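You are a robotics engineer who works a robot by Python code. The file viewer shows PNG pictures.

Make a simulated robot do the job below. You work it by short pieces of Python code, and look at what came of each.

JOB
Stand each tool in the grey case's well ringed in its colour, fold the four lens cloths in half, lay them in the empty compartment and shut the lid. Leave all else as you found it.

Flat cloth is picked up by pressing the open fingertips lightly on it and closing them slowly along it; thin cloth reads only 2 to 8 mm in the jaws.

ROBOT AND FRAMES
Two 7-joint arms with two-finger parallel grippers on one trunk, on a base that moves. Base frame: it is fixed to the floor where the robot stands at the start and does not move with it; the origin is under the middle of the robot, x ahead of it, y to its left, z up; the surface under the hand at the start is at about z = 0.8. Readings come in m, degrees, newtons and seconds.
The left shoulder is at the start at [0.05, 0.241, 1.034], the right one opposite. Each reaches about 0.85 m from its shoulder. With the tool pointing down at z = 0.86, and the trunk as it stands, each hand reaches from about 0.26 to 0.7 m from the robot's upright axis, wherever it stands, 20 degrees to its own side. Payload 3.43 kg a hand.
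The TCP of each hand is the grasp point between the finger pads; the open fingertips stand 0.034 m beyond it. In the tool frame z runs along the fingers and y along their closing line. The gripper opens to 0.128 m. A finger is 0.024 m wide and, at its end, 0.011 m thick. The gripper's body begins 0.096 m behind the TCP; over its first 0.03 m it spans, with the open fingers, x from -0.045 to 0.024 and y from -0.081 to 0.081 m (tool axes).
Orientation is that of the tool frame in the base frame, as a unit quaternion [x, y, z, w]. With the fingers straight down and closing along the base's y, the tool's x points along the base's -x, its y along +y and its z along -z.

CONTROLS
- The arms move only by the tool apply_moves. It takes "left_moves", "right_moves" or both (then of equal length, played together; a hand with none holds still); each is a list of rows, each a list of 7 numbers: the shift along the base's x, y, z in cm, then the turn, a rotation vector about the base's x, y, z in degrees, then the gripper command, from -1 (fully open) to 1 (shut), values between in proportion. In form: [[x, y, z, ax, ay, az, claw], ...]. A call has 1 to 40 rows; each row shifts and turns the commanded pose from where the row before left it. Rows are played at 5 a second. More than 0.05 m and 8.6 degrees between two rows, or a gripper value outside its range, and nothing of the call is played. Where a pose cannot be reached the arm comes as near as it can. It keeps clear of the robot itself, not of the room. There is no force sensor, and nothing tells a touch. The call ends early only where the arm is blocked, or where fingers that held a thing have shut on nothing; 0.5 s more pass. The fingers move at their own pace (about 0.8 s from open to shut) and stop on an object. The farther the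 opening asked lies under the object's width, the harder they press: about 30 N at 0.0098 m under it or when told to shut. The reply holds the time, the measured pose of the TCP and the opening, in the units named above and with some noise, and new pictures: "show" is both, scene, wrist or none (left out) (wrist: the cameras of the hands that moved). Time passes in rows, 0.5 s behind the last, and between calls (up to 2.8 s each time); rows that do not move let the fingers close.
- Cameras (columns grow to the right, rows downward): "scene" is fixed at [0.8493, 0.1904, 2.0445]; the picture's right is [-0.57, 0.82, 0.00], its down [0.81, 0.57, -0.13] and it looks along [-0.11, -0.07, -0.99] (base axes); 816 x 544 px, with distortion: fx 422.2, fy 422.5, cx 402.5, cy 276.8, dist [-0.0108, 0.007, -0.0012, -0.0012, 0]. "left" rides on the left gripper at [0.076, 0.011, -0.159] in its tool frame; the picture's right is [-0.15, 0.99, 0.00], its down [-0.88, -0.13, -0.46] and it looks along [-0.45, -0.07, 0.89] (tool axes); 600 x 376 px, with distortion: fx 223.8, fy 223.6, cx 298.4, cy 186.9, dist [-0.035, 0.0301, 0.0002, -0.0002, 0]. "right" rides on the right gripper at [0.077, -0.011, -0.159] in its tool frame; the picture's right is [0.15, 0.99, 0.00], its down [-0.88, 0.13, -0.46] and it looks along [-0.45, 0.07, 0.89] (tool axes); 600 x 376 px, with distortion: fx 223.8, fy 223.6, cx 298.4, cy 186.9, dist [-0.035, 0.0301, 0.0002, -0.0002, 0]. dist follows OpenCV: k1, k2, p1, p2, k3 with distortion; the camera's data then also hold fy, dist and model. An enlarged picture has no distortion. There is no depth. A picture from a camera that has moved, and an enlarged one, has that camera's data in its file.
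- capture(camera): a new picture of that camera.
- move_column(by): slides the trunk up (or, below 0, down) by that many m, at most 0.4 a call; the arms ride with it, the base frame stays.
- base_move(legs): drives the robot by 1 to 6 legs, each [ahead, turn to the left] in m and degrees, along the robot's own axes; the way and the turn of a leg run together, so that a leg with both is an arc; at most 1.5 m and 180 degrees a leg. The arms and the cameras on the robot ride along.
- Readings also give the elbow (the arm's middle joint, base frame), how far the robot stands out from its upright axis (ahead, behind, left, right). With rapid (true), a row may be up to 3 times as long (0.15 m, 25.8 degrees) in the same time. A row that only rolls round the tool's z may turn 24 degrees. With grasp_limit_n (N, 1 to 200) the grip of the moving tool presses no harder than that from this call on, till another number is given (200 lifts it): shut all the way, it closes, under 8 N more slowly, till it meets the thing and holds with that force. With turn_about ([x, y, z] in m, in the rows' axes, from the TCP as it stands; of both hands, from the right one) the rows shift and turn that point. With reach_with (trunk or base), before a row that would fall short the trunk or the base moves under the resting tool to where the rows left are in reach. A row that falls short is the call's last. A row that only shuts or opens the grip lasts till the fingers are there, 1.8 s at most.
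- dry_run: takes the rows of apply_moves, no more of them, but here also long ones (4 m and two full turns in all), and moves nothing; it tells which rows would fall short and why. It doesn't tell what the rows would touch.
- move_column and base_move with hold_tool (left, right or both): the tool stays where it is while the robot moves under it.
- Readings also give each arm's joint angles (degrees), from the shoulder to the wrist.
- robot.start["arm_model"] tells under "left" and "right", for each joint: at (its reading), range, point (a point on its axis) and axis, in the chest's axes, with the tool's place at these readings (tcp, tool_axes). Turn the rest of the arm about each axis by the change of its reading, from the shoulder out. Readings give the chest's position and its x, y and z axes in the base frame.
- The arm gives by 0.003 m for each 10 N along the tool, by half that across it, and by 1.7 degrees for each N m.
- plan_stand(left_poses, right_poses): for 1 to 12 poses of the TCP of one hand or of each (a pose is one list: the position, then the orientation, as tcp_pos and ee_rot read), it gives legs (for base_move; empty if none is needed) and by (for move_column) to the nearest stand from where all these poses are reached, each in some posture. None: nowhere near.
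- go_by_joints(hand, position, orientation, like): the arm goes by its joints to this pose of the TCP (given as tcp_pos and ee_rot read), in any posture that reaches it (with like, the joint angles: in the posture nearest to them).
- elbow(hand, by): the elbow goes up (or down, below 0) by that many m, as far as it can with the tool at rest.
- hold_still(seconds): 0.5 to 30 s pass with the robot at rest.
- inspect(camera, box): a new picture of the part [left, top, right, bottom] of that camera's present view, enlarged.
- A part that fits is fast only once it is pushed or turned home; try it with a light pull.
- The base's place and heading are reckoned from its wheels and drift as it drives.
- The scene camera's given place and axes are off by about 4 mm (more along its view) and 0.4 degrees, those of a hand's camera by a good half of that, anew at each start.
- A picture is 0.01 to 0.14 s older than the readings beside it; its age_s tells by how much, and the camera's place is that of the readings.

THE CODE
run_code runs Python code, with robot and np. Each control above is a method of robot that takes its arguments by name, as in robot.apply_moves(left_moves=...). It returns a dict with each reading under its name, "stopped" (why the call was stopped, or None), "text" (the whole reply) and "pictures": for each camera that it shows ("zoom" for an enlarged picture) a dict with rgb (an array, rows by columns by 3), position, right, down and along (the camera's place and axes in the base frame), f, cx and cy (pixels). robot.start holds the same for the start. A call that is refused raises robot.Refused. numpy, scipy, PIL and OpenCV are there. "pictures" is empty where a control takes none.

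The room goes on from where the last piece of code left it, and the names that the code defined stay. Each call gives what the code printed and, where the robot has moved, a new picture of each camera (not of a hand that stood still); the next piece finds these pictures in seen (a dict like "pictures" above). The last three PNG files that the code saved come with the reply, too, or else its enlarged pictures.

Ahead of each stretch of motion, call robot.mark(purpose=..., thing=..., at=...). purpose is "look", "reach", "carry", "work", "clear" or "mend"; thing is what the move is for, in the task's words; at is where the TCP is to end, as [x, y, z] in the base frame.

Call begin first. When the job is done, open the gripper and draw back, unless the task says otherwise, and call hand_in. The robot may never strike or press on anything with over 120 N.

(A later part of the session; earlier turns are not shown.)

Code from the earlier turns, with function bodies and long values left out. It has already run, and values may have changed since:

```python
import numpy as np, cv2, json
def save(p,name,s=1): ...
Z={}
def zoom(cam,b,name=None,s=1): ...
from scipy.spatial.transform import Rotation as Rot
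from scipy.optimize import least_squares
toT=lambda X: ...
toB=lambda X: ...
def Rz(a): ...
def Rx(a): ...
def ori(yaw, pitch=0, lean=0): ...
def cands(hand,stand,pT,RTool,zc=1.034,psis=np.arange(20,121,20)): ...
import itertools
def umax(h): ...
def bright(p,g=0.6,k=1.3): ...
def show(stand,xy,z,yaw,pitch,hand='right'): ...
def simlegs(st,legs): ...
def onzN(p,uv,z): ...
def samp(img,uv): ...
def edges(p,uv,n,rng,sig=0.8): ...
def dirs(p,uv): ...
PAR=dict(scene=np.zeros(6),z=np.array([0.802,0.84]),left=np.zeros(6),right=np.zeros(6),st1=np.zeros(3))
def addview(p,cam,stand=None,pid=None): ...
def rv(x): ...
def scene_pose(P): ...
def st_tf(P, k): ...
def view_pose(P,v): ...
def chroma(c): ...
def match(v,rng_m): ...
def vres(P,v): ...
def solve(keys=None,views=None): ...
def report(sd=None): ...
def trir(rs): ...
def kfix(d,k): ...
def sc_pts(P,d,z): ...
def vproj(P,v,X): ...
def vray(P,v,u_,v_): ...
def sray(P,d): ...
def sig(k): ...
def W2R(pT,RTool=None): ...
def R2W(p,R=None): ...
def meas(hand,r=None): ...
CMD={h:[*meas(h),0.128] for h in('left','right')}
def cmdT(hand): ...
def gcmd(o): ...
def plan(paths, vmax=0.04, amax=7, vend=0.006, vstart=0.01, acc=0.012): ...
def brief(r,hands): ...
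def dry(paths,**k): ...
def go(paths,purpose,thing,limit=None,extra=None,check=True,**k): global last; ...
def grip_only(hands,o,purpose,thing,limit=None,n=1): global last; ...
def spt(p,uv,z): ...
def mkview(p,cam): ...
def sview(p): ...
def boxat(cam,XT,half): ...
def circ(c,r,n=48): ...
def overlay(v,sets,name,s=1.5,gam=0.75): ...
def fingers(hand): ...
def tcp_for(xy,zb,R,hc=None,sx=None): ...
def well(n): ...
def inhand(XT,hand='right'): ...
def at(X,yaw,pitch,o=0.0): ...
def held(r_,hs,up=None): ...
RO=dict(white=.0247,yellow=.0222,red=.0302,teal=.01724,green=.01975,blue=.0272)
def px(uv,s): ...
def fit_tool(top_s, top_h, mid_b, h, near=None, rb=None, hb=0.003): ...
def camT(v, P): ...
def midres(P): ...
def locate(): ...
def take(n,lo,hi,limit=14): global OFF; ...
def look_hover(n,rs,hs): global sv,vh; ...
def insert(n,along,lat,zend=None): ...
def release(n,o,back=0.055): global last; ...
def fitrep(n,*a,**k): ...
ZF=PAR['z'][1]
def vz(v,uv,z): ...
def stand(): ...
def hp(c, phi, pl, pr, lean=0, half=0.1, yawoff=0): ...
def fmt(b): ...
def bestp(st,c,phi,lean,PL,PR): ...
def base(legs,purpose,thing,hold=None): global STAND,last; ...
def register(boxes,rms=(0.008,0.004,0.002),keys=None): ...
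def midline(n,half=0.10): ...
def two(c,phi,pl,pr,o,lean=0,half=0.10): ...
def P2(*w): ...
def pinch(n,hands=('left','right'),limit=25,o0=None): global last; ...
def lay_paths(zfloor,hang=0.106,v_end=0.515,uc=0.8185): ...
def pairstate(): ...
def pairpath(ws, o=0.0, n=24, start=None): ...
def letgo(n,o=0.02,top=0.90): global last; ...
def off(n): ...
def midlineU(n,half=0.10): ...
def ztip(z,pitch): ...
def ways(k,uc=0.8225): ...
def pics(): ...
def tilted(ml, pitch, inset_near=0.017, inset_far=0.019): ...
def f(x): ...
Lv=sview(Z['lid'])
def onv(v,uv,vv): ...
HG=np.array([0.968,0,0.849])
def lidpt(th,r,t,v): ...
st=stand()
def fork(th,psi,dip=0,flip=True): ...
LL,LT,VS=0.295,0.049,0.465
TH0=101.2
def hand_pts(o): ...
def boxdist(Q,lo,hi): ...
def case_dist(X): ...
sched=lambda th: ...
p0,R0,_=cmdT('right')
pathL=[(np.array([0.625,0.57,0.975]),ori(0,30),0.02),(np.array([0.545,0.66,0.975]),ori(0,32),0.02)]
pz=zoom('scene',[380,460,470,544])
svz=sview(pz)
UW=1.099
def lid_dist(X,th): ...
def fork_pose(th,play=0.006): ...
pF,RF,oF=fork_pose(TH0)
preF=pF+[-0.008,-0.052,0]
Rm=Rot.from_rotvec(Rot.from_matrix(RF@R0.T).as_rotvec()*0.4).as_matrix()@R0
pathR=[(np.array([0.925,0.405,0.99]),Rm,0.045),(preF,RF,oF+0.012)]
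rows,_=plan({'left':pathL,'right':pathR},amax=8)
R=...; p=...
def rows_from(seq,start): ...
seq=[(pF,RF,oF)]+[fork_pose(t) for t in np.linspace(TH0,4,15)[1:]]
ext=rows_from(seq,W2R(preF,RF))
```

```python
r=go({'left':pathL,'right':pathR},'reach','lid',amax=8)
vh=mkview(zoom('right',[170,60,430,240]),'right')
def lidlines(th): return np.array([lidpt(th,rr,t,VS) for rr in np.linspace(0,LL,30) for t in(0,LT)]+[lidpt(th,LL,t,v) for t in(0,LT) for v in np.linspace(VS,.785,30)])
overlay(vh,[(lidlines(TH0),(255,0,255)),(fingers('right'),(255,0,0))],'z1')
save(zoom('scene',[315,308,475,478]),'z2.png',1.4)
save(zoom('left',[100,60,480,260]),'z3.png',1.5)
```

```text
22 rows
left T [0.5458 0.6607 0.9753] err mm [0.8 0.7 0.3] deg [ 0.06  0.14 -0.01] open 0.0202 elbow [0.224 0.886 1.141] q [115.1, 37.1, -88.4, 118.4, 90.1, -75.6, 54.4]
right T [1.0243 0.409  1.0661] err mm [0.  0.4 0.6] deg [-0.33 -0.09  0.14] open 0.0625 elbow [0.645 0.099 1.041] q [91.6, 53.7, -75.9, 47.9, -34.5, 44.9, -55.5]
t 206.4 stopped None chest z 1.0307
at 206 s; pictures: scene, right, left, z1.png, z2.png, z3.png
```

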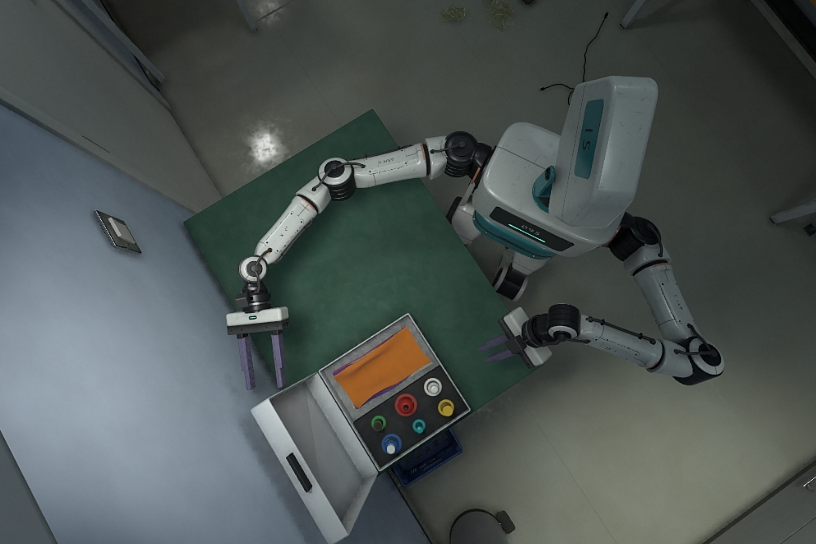

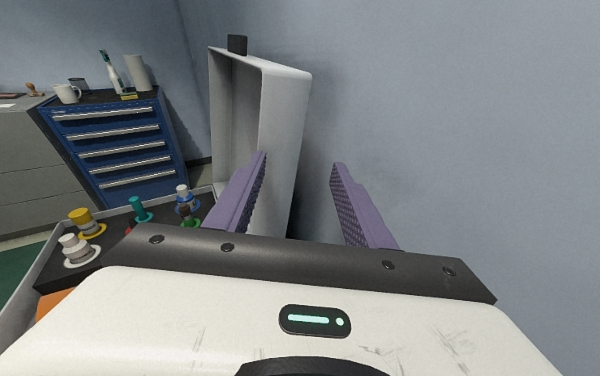

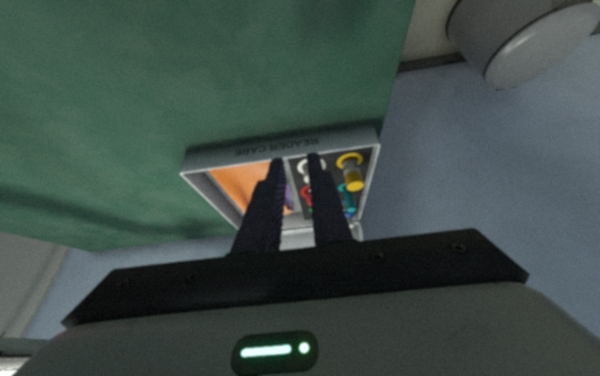

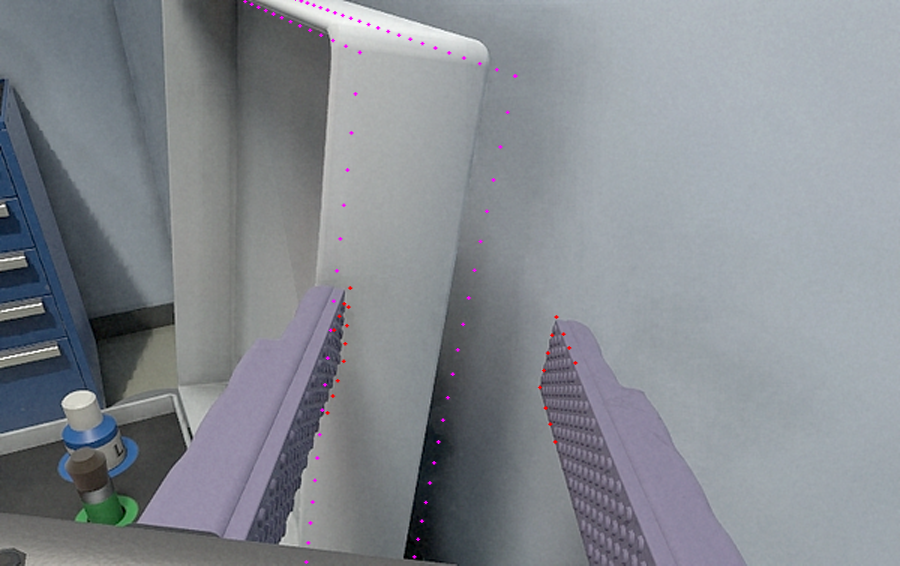

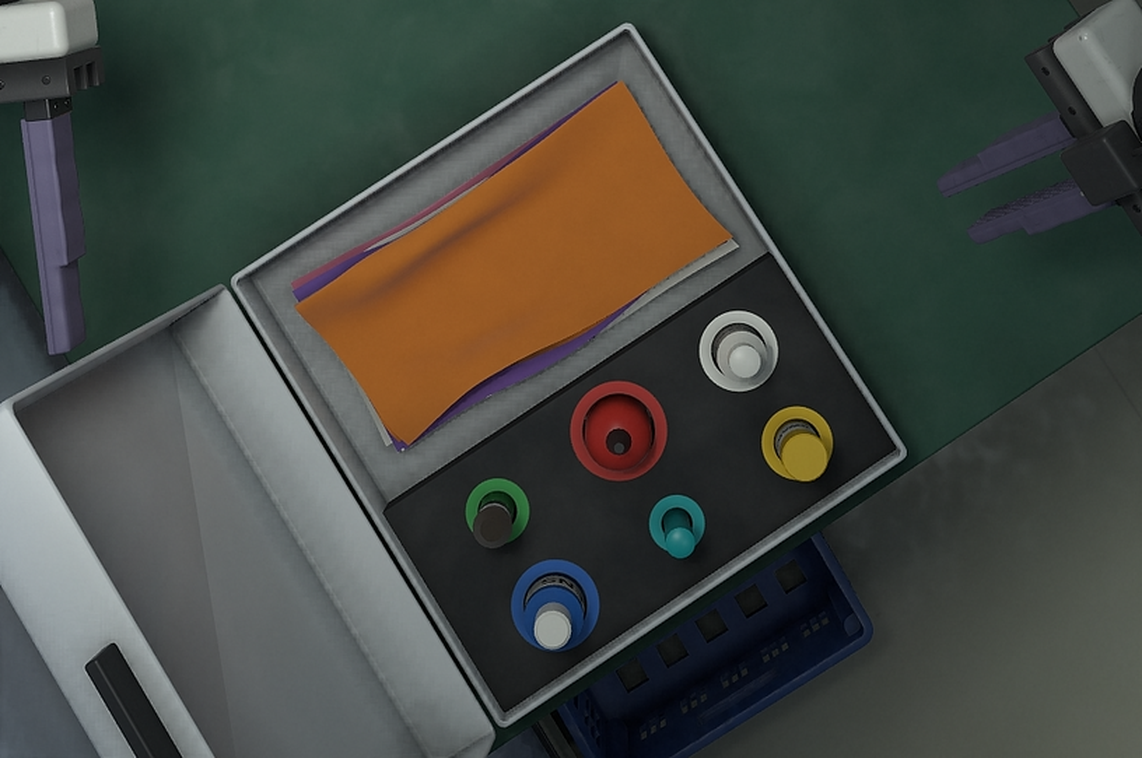

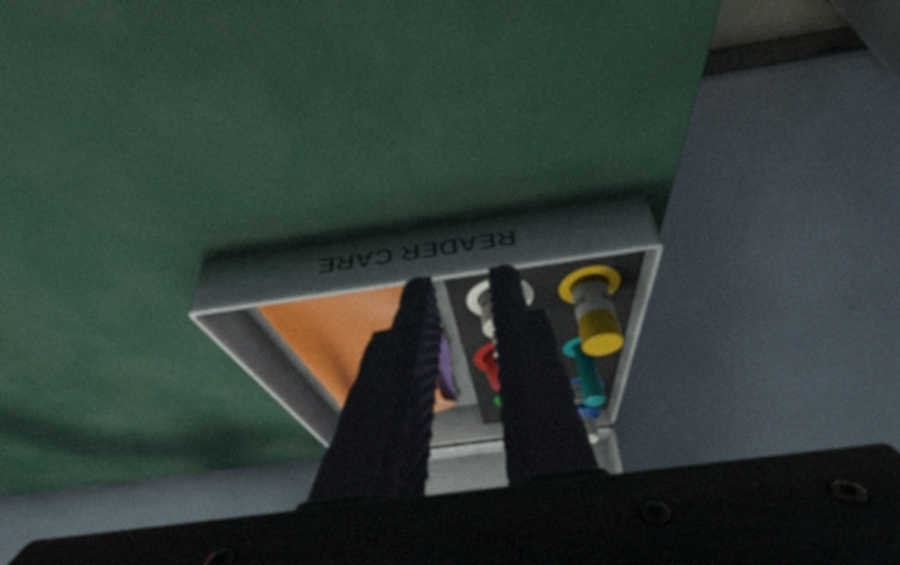

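```python
for n,uv,uvs in [('rim top',(331,29),(259,112)),('outer top',(488,45),(205,148))]:
    X,e=trir([vray(PAR,vh,*px(uv,1.5)),vray(PAR,Lv,*uvs)]); print(n,toT(X),e)
E=[onv(vh,px(uv,1.5),VS) for uv in[(330,60),(317,280),(484,85),(455,270),(406,555)]]; print(np.array(E))
def f(x):
    a=np.radians(x[0]); t=[(e[0]-HG[0])*np.sin(a)+(e[2]-HG[2])*np.cos(a) for e in E]; return np.array(t)-[x[1],x[1],x[2],x[2],x[2]]
s=least_squares(f,[100,0,0.049]); print(s.x,s.fun)
save(zoom('scene',[325,318,445,418]),'z2.png',1.4)
```

```text
rim top [1.0183 0.4645 1.1443] [0.0004, 0.0004]
outer top [1.0649 0.4653 1.1377] [0.0007, 0.0007]
[[1.0171 0.465  1.137 ]
 [1.007  0.465  1.0766]
 [1.0631 0.465  1.1271]
 [1.0542 0.465  1.0704]
 [1.0321 0.465  0.9419]]
[99.5155  0.0008  0.048 ] [-0.      0.     -0.0003  0.0004 -0.0001]
at 206 s; pictures: z2.png
```

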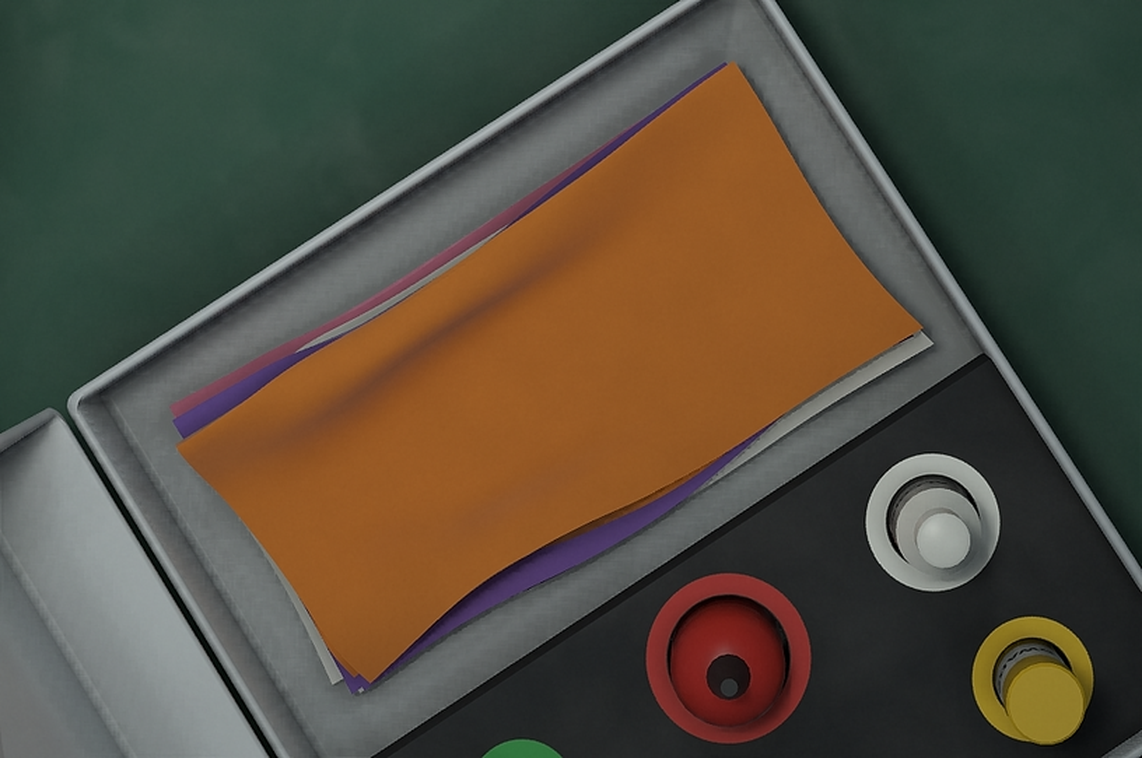

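```python
TH0=99.5; LT=0.0485; LL=0.299
pF,RF,oF=fork_pose(TH0,play=0.009); p0,R0,o0=cmdT('right')
for f_ in np.linspace(0,1,6):
    X=p0+(pF-p0)*f_+hand_pts(o0+(oF-o0)*f_)@RF.T; print('%.4f/%.3f'%(lid_dist(X,TH0),UW-X[:,0].max()),end=' ')
r=go({'right':[(pF,RF,oF)]},'reach','lid',vmax=0.015,vend=0.005,vstart=0.008)
def lidpics(th):
    global vh
    vh=mkview(zoom('right',[170,60,430,240]),'right'); overlay(vh,[(lidlines(th),(255,0,255))],'z1')
    overlay(sview(zoom('scene',[240,290,490,544])),[(lidlines(th),(255,0,255))],'z2',1.2)
r=go({'right':[fork_pose(t,0.008) for t in np.linspace(TH0,76,7)[1:]]},'work','lid',vmax=0.014,vend=0.005,vstart=0.004,acc=0.003)
lidpics(76)
```

```text
0.0068/0.020 0.0005/0.020 -0.0007/0.021 -0.0006/0.021 0.0028/0.021 0.0045/0.022 5 rows
right T [1.0259 0.4621 1.0684] err mm [-0.3  0.6  0.2] deg [-0.17 -0.1  -0.21] open 0.0551 elbow [0.655 0.13  1.045] q [92.4, 47.6, -77.0, 46.3, -37.3, 40.7, -54.5]
t 208.0 stopped None chest z 1.0307
10 rows
right T [0.9321 0.4624 1.0865] err mm [ 0.2 -0.1 -0.3] deg [-0.07 -0.16 -0.13] open 0.0581 elbow [0.626 0.058 1.059] q [99.2, 61.7, -82.8, 77.2, -54.0, 35.5, -55.0]
t 210.6 stopped None chest z 1.0307
at 211 s; pictures: scene, right, z1.png, z2.png
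```

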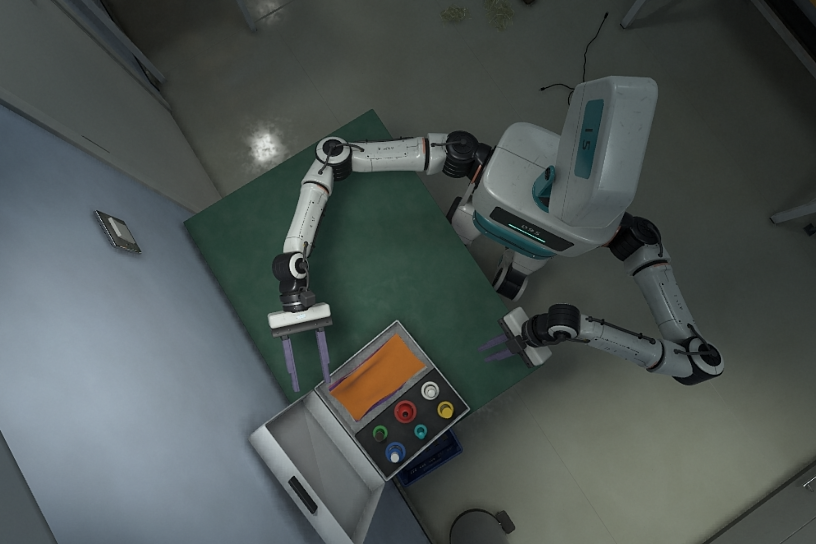

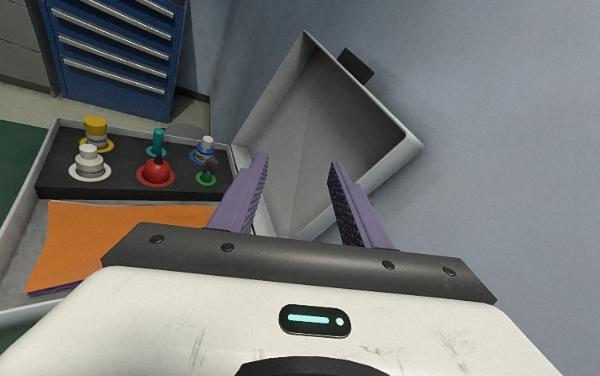

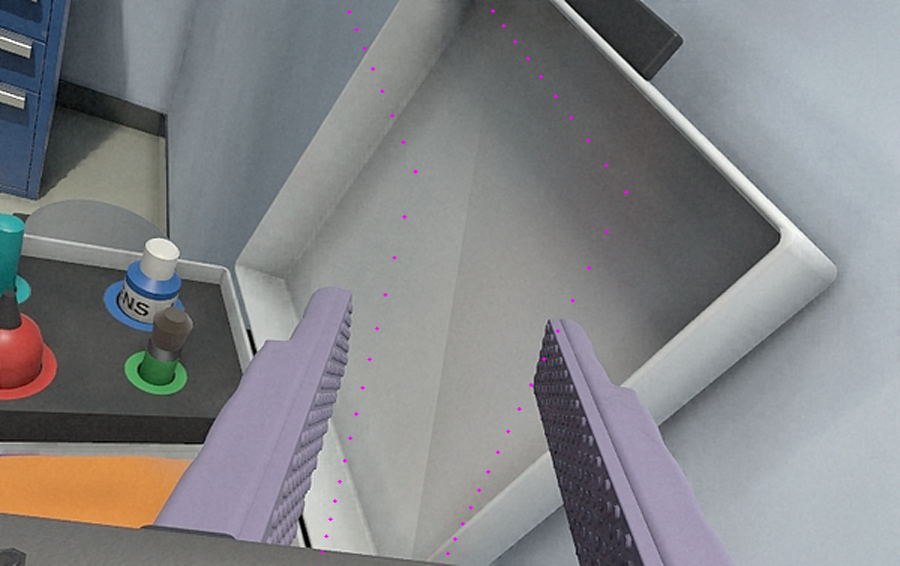

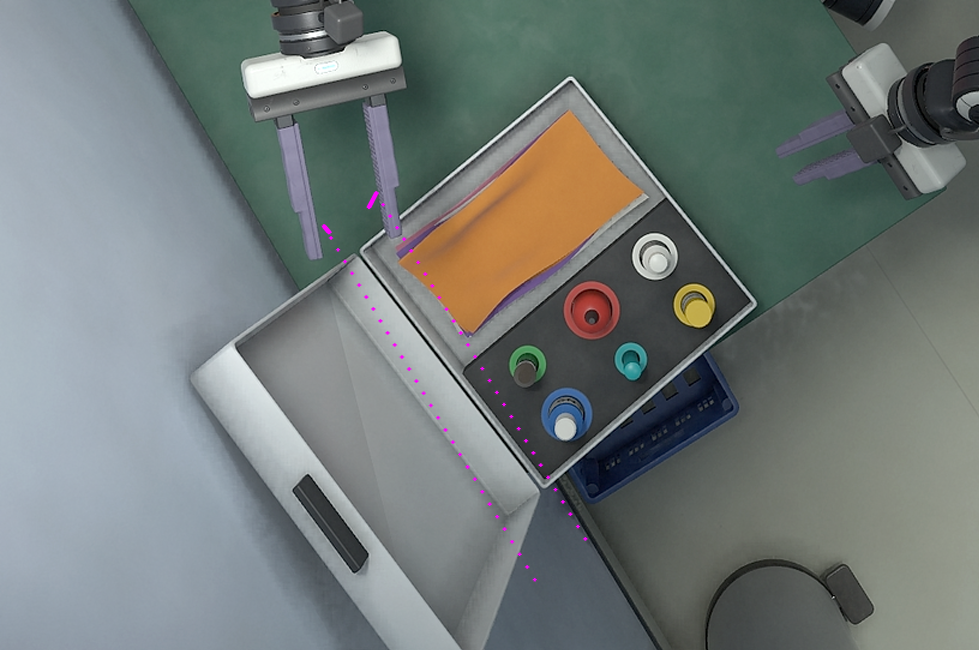

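```python
pc=zoom('scene',[295,305,485,495],'z1',1.5); Z['case2']=pc
pl_=zoom('scene',[235,370,415,544],'z2',1.5); Z['lid2']=pl_
pr_=zoom('right',[130,10,450,250],'z3',1.5); vr2=mkview(pr_,'right')
```

```text
at 211 s; pictures: z1.png, z2.png, z3.png
```

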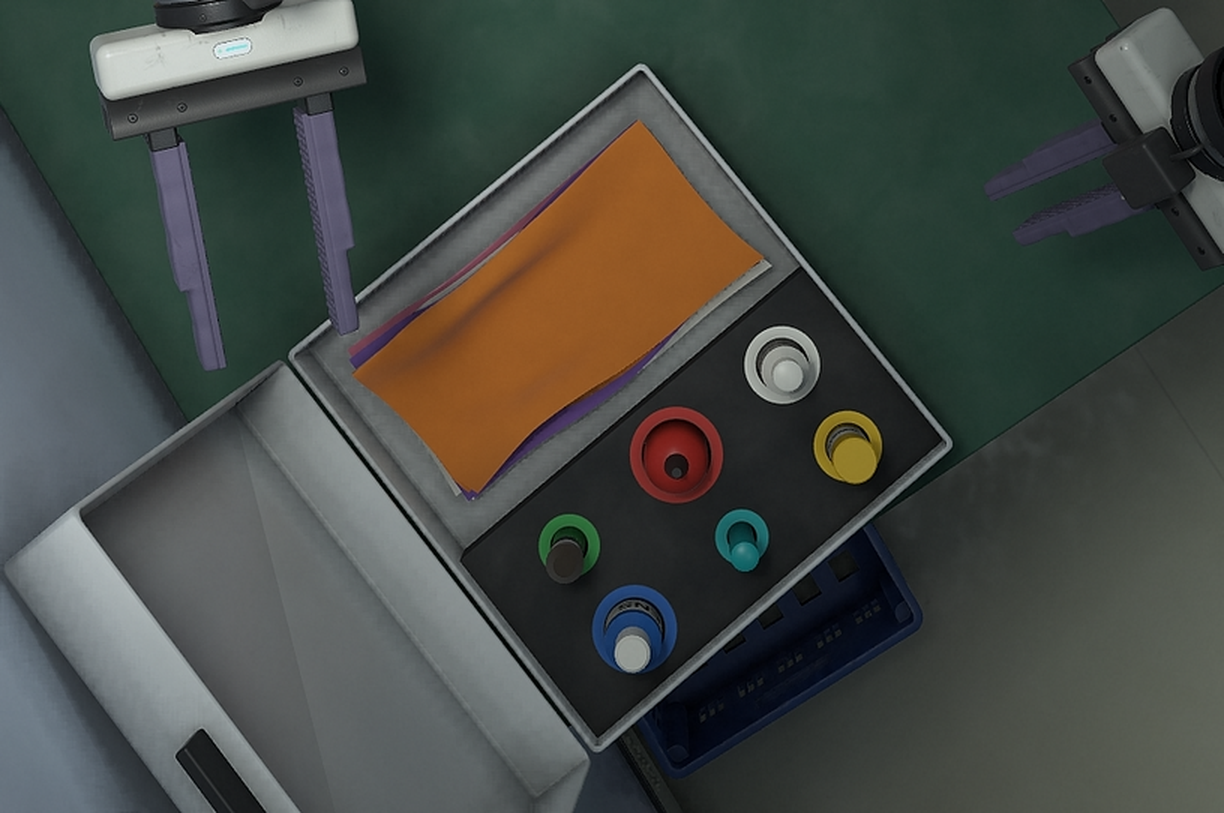

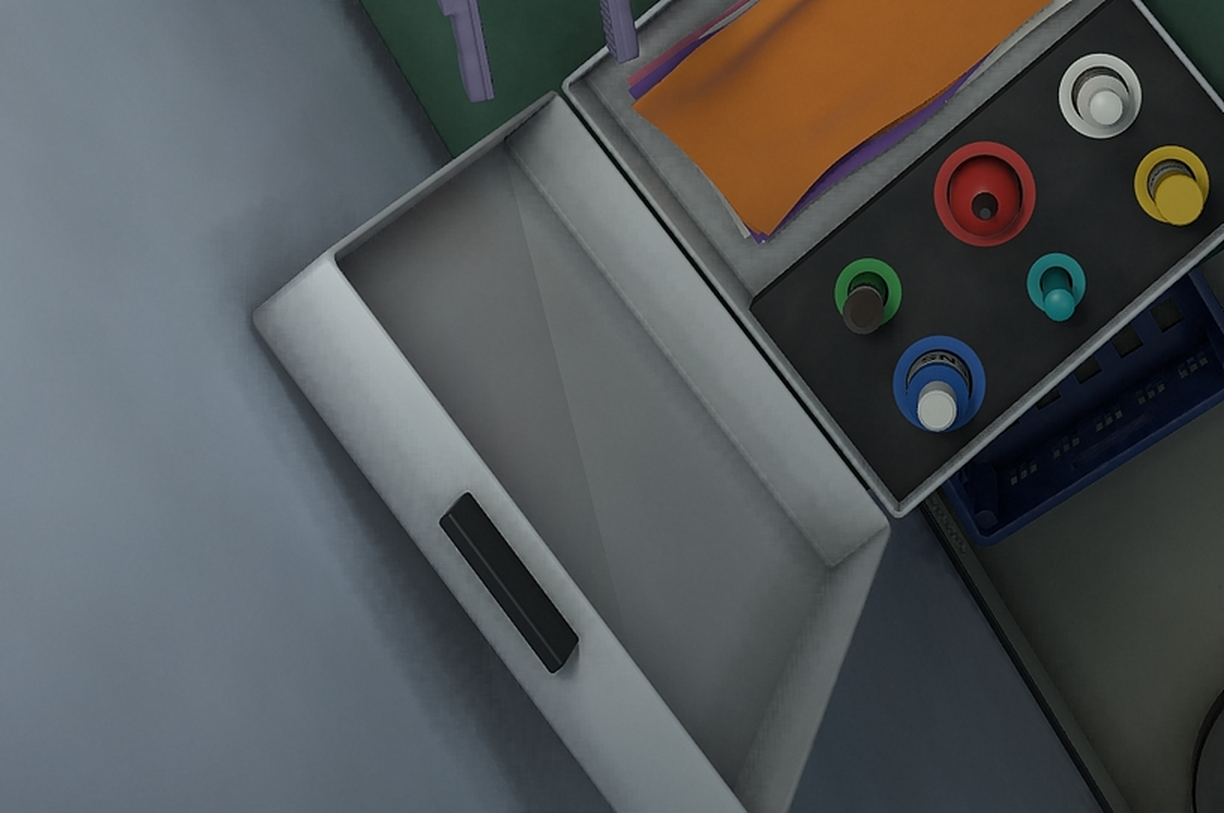

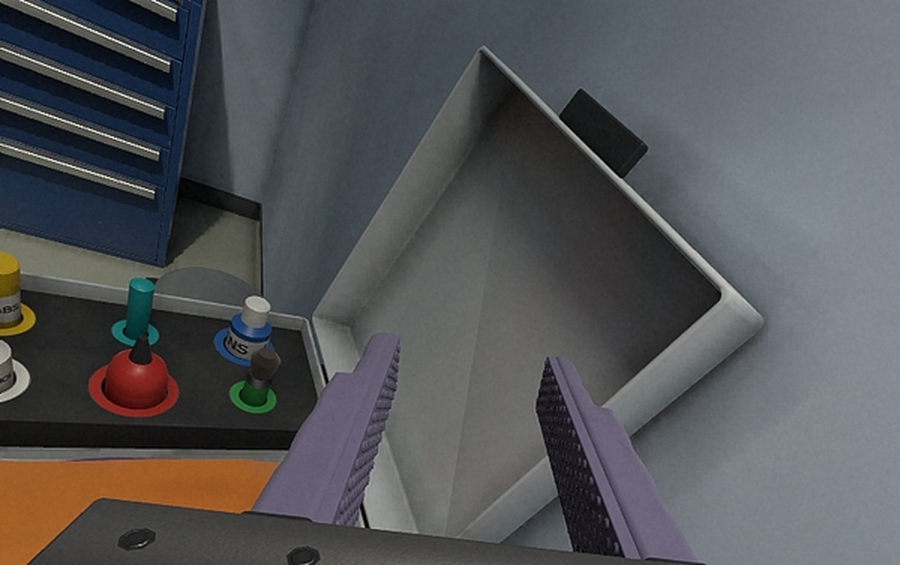

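```python
def case_fit(p,obs,s=1.5):
    A=np.array([well(n)[:2] for n in obs]); Bq=np.array([spt(p,px(uv,s),ZF)[:2] for uv in obs.values()]); C0=np.array([0.8177,0.625])
    f=lambda x:((A-C0)@Rz(x[2])[:2,:2].T+C0+x[:2]-Bq).ravel(); r=least_squares(f,[0,0,0]); print('case shift',r.x,'res mm',np.abs(r.fun).max()*1000); return r.x
CS=case_fit(pc,dict(white=(782,365),yellow=(848,445),red=(677,454),teal=(742,535),green=(569,545),blue=(635,628)))
def C2T(X,cs=None):
    cs=CS if cs is None else cs; C0=np.array([0.8177,0.625,0]); return (np.array(X)-C0)@Rz(cs[2]).T+C0+[cs[0],cs[1],0]
for n,uv,X0 in [('nr',(641,64),(.6688,.4655)),('fr',(288,356),(.9662,.4661)),('fl',(598,753),(.9668,.7841)),('nl',(954,444),(.6687,.7854))]:
    print(n,spt(pc,px(uv,1.5),0.848),C2T([*X0,.848]))
L2=sview(pl_)
for n,uv,uvs in [('rim top right',(724,285),(330,251)),('outer top right',(765,320),(251,316)),('handle outer right top',(648,147),(439,522)),('handle rim-side right base',(622,177),(470,491)),('handle rim-side left top',(580,89),(565,655))]:
    X,e=trir([vray(PAR,vr2,*px(uv,1.5)),vray(PAR,L2,*px(uvs,1.5))]); print(n,toT(X),e)
print(C2T(lidpt(99.5,LL,0,VS)),C2T(lidpt(99.5,LL,LT,VS)),C2T(lidpt(99.5,LL,LT,.785)))
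```

```text
case shift [0.0167 0.0151 6.6295] res mm 0.582524926457384
nr [0.7063 0.4647 0.848 ] [0.7049 0.4645 0.848 ]
fr [1.0007 0.4999 0.848 ] [1.0002 0.4995 0.848 ]
fl [0.9623 0.8148 0.848 ] [0.9641 0.8154 0.848 ]
nl [0.6675 0.7795 0.848 ] [0.6679 0.7823 0.848 ]
rim top right [1.0499 0.506  1.1465] [0.0034, 0.0034]
outer top right [1.0978 0.5102 1.1378] [0.0019, 0.0019]
handle outer right top [1.0612 0.6254 1.1641] [0.0017, 0.0017]
handle rim-side right base [1.0533 0.6233 1.144 ] [0.0007, 0.0007]
handle rim-side left top [1.0443 0.6992 1.1642] [0.0008, 0.0008]
[1.0512 0.5043 1.1439] [1.0987 0.5098 1.1359] [1.0617 0.8276 1.1359]
at 211 s; pictures: none, as the robot has not moved
```

```python
def wall_pose(cs,uu,pitch,zc,o):
    # zc: height of the fingers' lowest corner
    R=ori(cs[2],pitch); tip=C2T([uu,0.468,zc+0.012*np.sin(np.radians(pitch))],cs); return (tip-R[:,2]*0.034,R,o)
Z0=np.zeros(3)
for uu,pitch in [(0.745,35),(0.745,42),(0.76,45),(0.73,38)]:
    a=wall_pose(CS,uu,pitch,0.87,0.016); b=wall_pose(CS,uu,pitch,0.828,0.016); e=wall_pose(Z0,uu,pitch,0.828,0.0)
    rows,_=plan({'left':[(np.array([0.65,0.53,0.95]),ori(4,36),0.018),a,b,e]}); print(uu,pitch,robot.dry_run(**rows)['text'][:230])
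    print('   ',[(s['psi'],s['q'].round().astype(int).tolist()) for s in cands('left',st,b[0],b[1],psis=[90])])
```

```text
0.745 35 every row is in reach
    [(90, [92, -17, -88, 63, 61, -73, 60])]
0.745 42 every row is in reach
    [(90, [90, -14, -90, 72, 52, -72, 68])]
0.76 45 every row is in reach
    [(90, [89, -14, -91, 70, 48, -69, 69])]
0.73 38 every row is in reach
    [(90, [91, -14, -89, 72, 57, -74, 66])]
at 211 s; pictures: scene
```

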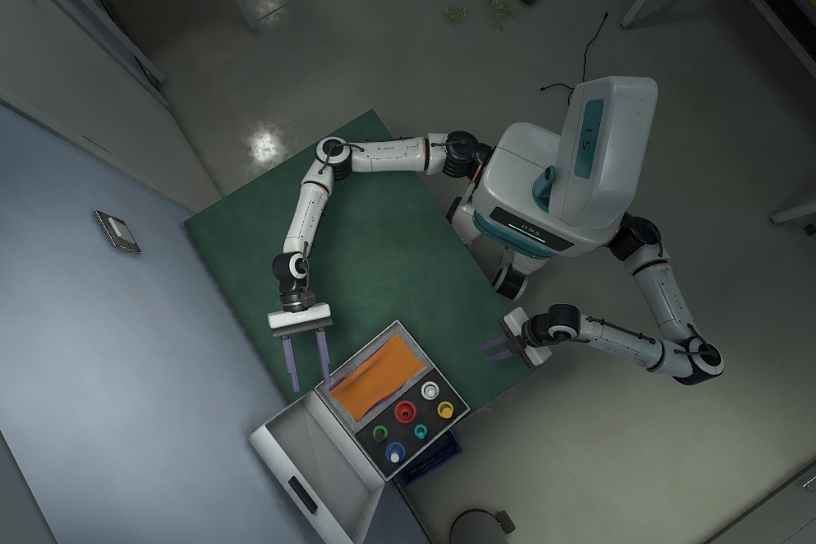

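```python
UU,PP_=0.76,42
a=wall_pose(CS,UU,PP_,0.858,0.018)
r=go({'left':[(np.array([0.66,0.52,0.945]),ori(4,37),0.018),a]},'mend','grey case',vend=0.004)
rim=C2T(np.array([[u_,v_,0.848] for u_ in np.linspace(0.67,0.965,30) for v_ in(0.4655,0.470)]))
overlay(mkview(zoom('left',[210,90,390,210]),'left'),[(rim,(255,0,255)),(fingers('left'),(255,0,0))],'z1')
overlay(sview(zoom('scene',[330,295,440,375])),[(rim,(255,0,255)),(fingers('left'),(255,0,0))],'z2',1.2)
```

```text
12 rows
left T [0.7733 0.475  0.8909] err mm [ 0.7  0.1 -0.4] deg [0.11 0.15 0.19] open 0.0172 elbow [0.408 0.671 1.097] q [103.7, -16.6, -100.1, 65.5, 69.2, -62.8, 68.2]
t 213.5 stopped None chest z 1.0315
at 213 s; pictures: scene, left, z1.png, z2.png
```

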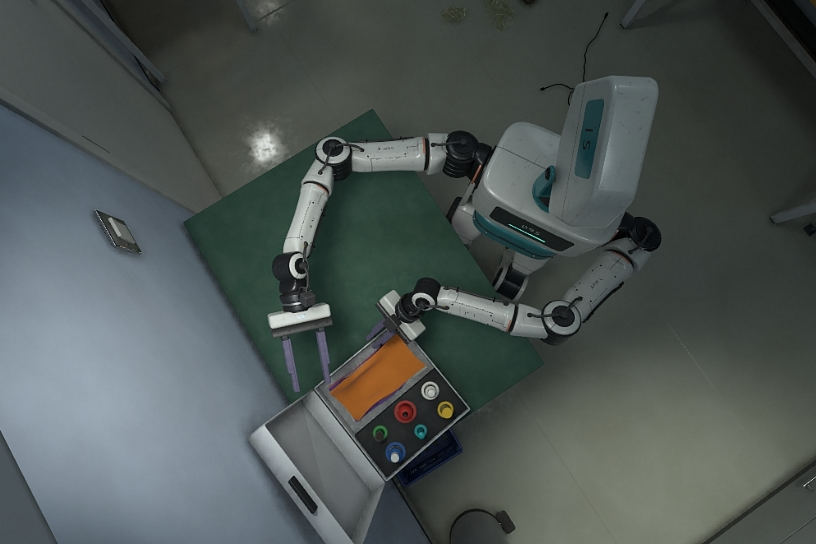

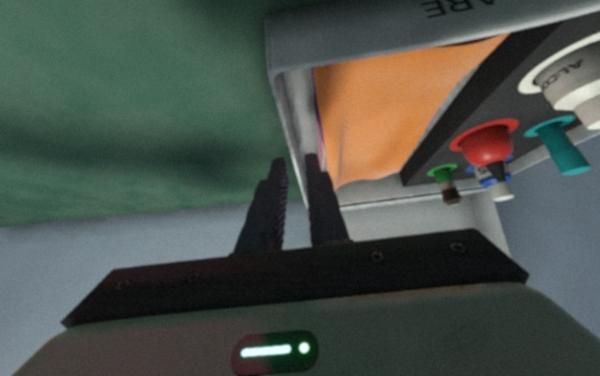

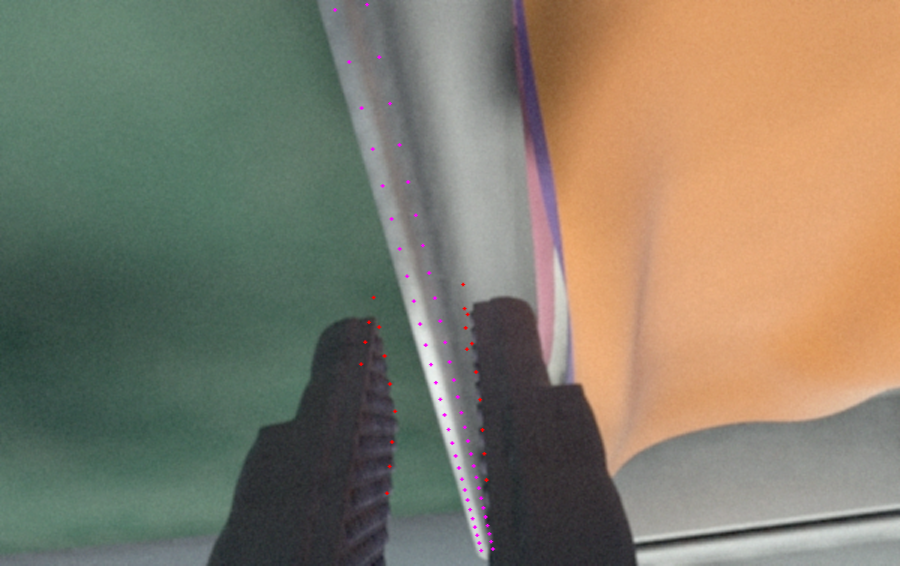

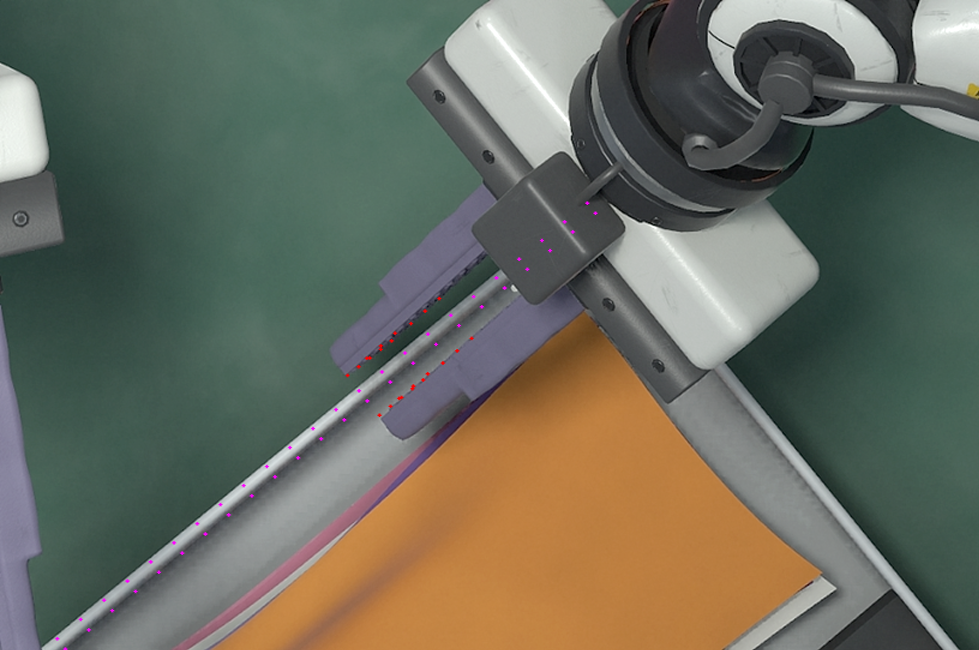

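```python
def wall_pose(cs,uu,pitch,zc,o,vv=0.4663):
    R=ori(cs[2],pitch); tip=C2T([uu,vv,zc+0.012*np.sin(np.radians(pitch))],cs); return (tip-R[:,2]*0.034,R,o)
r=go({'left':[wall_pose(CS,UU,PP_,0.827,0.017)]},'mend','grey case',vmax=0.012,vend=0.004,limit=30,extra=[0.0])
if 0.001<r['left_opening']<0.009:
    r=go({'left':[wall_pose(CS*(1-f_),UU,PP_,0.827,0.0) for f_ in (0.5,1.0)]},'mend','grey case',vmax=0.005,amax=1.2,vend=0.002,vstart=0.002,acc=0.001)
pc=zoom('scene',[295,305,485,495],'z1',1.5)
overlay(sview(pc),[(circ(well(k),RO[k],24),(255,0,255)) for k in RO],'z1')
```

```text
4 rows
left T [0.7734 0.4727 0.8601] err mm [ 0.6 -0.6 -0.2] deg [0.   0.12 0.15] open 0.0038 elbow [0.412 0.67  1.08 ] q [100.5, -17.1, -102.2, 65.7, 66.0, -61.1, 70.6]
t 215.2 stopped None chest z 1.0315
10 rows
left T [0.7419 0.4733 0.8599] err mm [ 4.7  6.9 -0.4] deg [ 0.1  -0.72  1.76] open 0.0039 elbow [0.403 0.702 1.093] q [102.4, -10.8, -103.0, 79.0, 63.2, -59.7, 74.2]
t 217.5 stopped None chest z 1.0322
at 218 s; pictures: scene, left, z1.png
```

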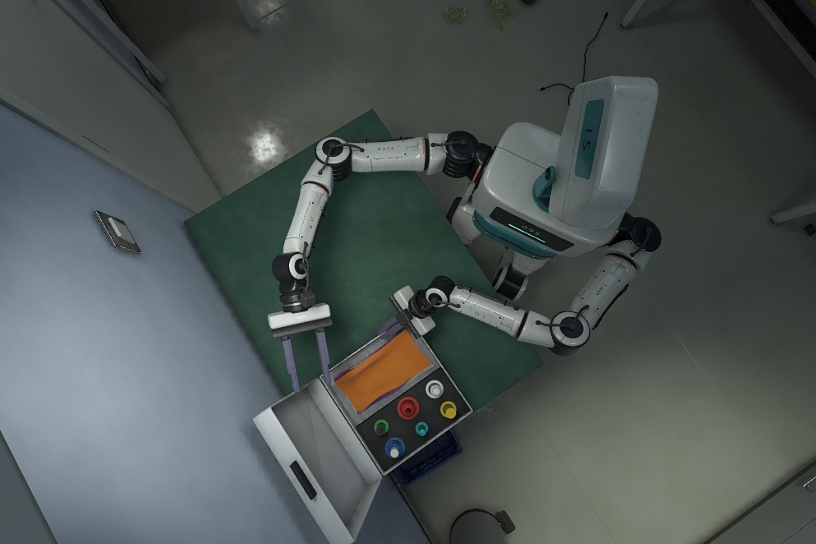

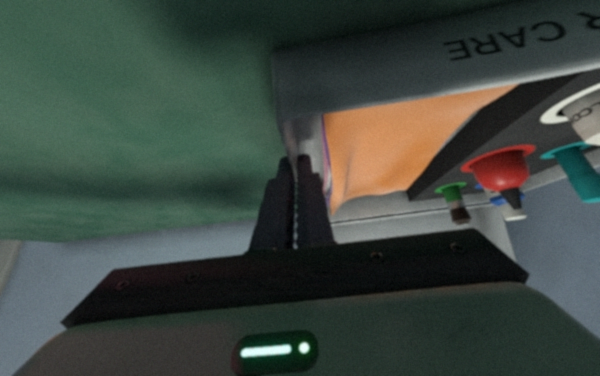

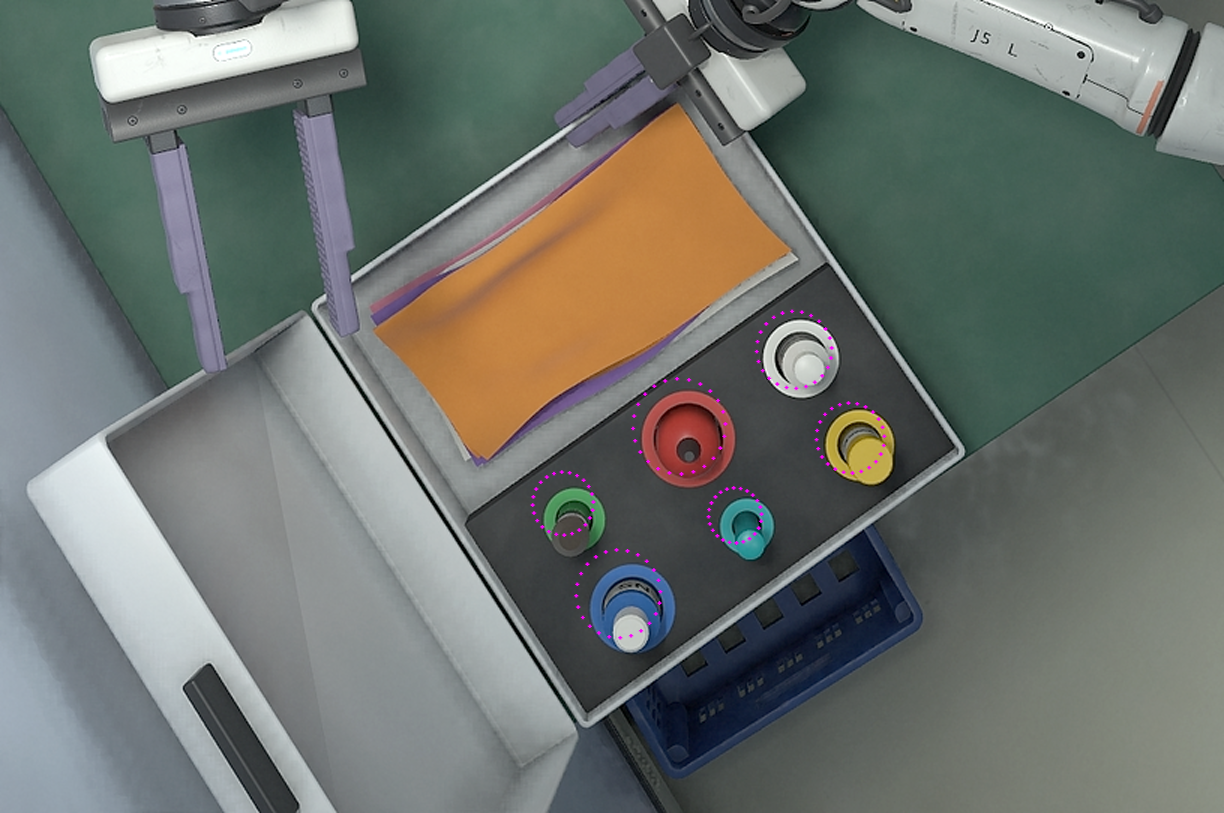

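```python
pm,Rm_=R2W(*meas('left'))
path=[(pm,Rm_,0.017),(pm+[-0.008,0,0.04],Rm_,0.018),(np.array([0.65,0.53,0.955]),ori(2,37),0.018),(np.array([0.545,0.66,0.975]),ori(0,32),0.018)]
rows,ends=plan({'left':path[1:]}); 
d=meas('left')[0]-CMD['left'][0]; dr=np.degrees(Rot.from_matrix(meas('left')[1]@CMD['left'][1].T).as_rotvec())
first=[[*map(float,d*100),*map(float,dr),gcmd(0.0)],[0]*6+[gcmd(0.017)]]
CMD['left']=[*meas('left'),0.017]
rows,ends=plan({'left':path[1:]},vstart=0.008)
robot.mark(purpose='clear',thing='grey case',at=ends['left'][0].tolist())
last=robot.apply_moves(left_moves=first+rows['left_moves']); CMD.update(ends); brief(last,['left'])
pc=zoom('scene',[295,305,485,495],'z1',1.5); pl_=zoom('scene',[235,370,415,544],'z2',1.5); pr_=zoom('right',[130,10,450,250],'z3',1.5); vr2=mkview(pr_,'right')
```

```text
left T [0.5449 0.6599 0.9751] err mm [-0.1 -0.1  0.1] deg [-0.03  0.01 -0.03] open 0.0168 elbow [0.223 0.885 1.145] q [115.6, 37.2, -89.2, 118.9, 90.0, -74.9, 54.9]
t 220.9 stopped None chest z 1.0324
at 221 s; pictures: scene, left, z1.png, z2.png, z3.png
```

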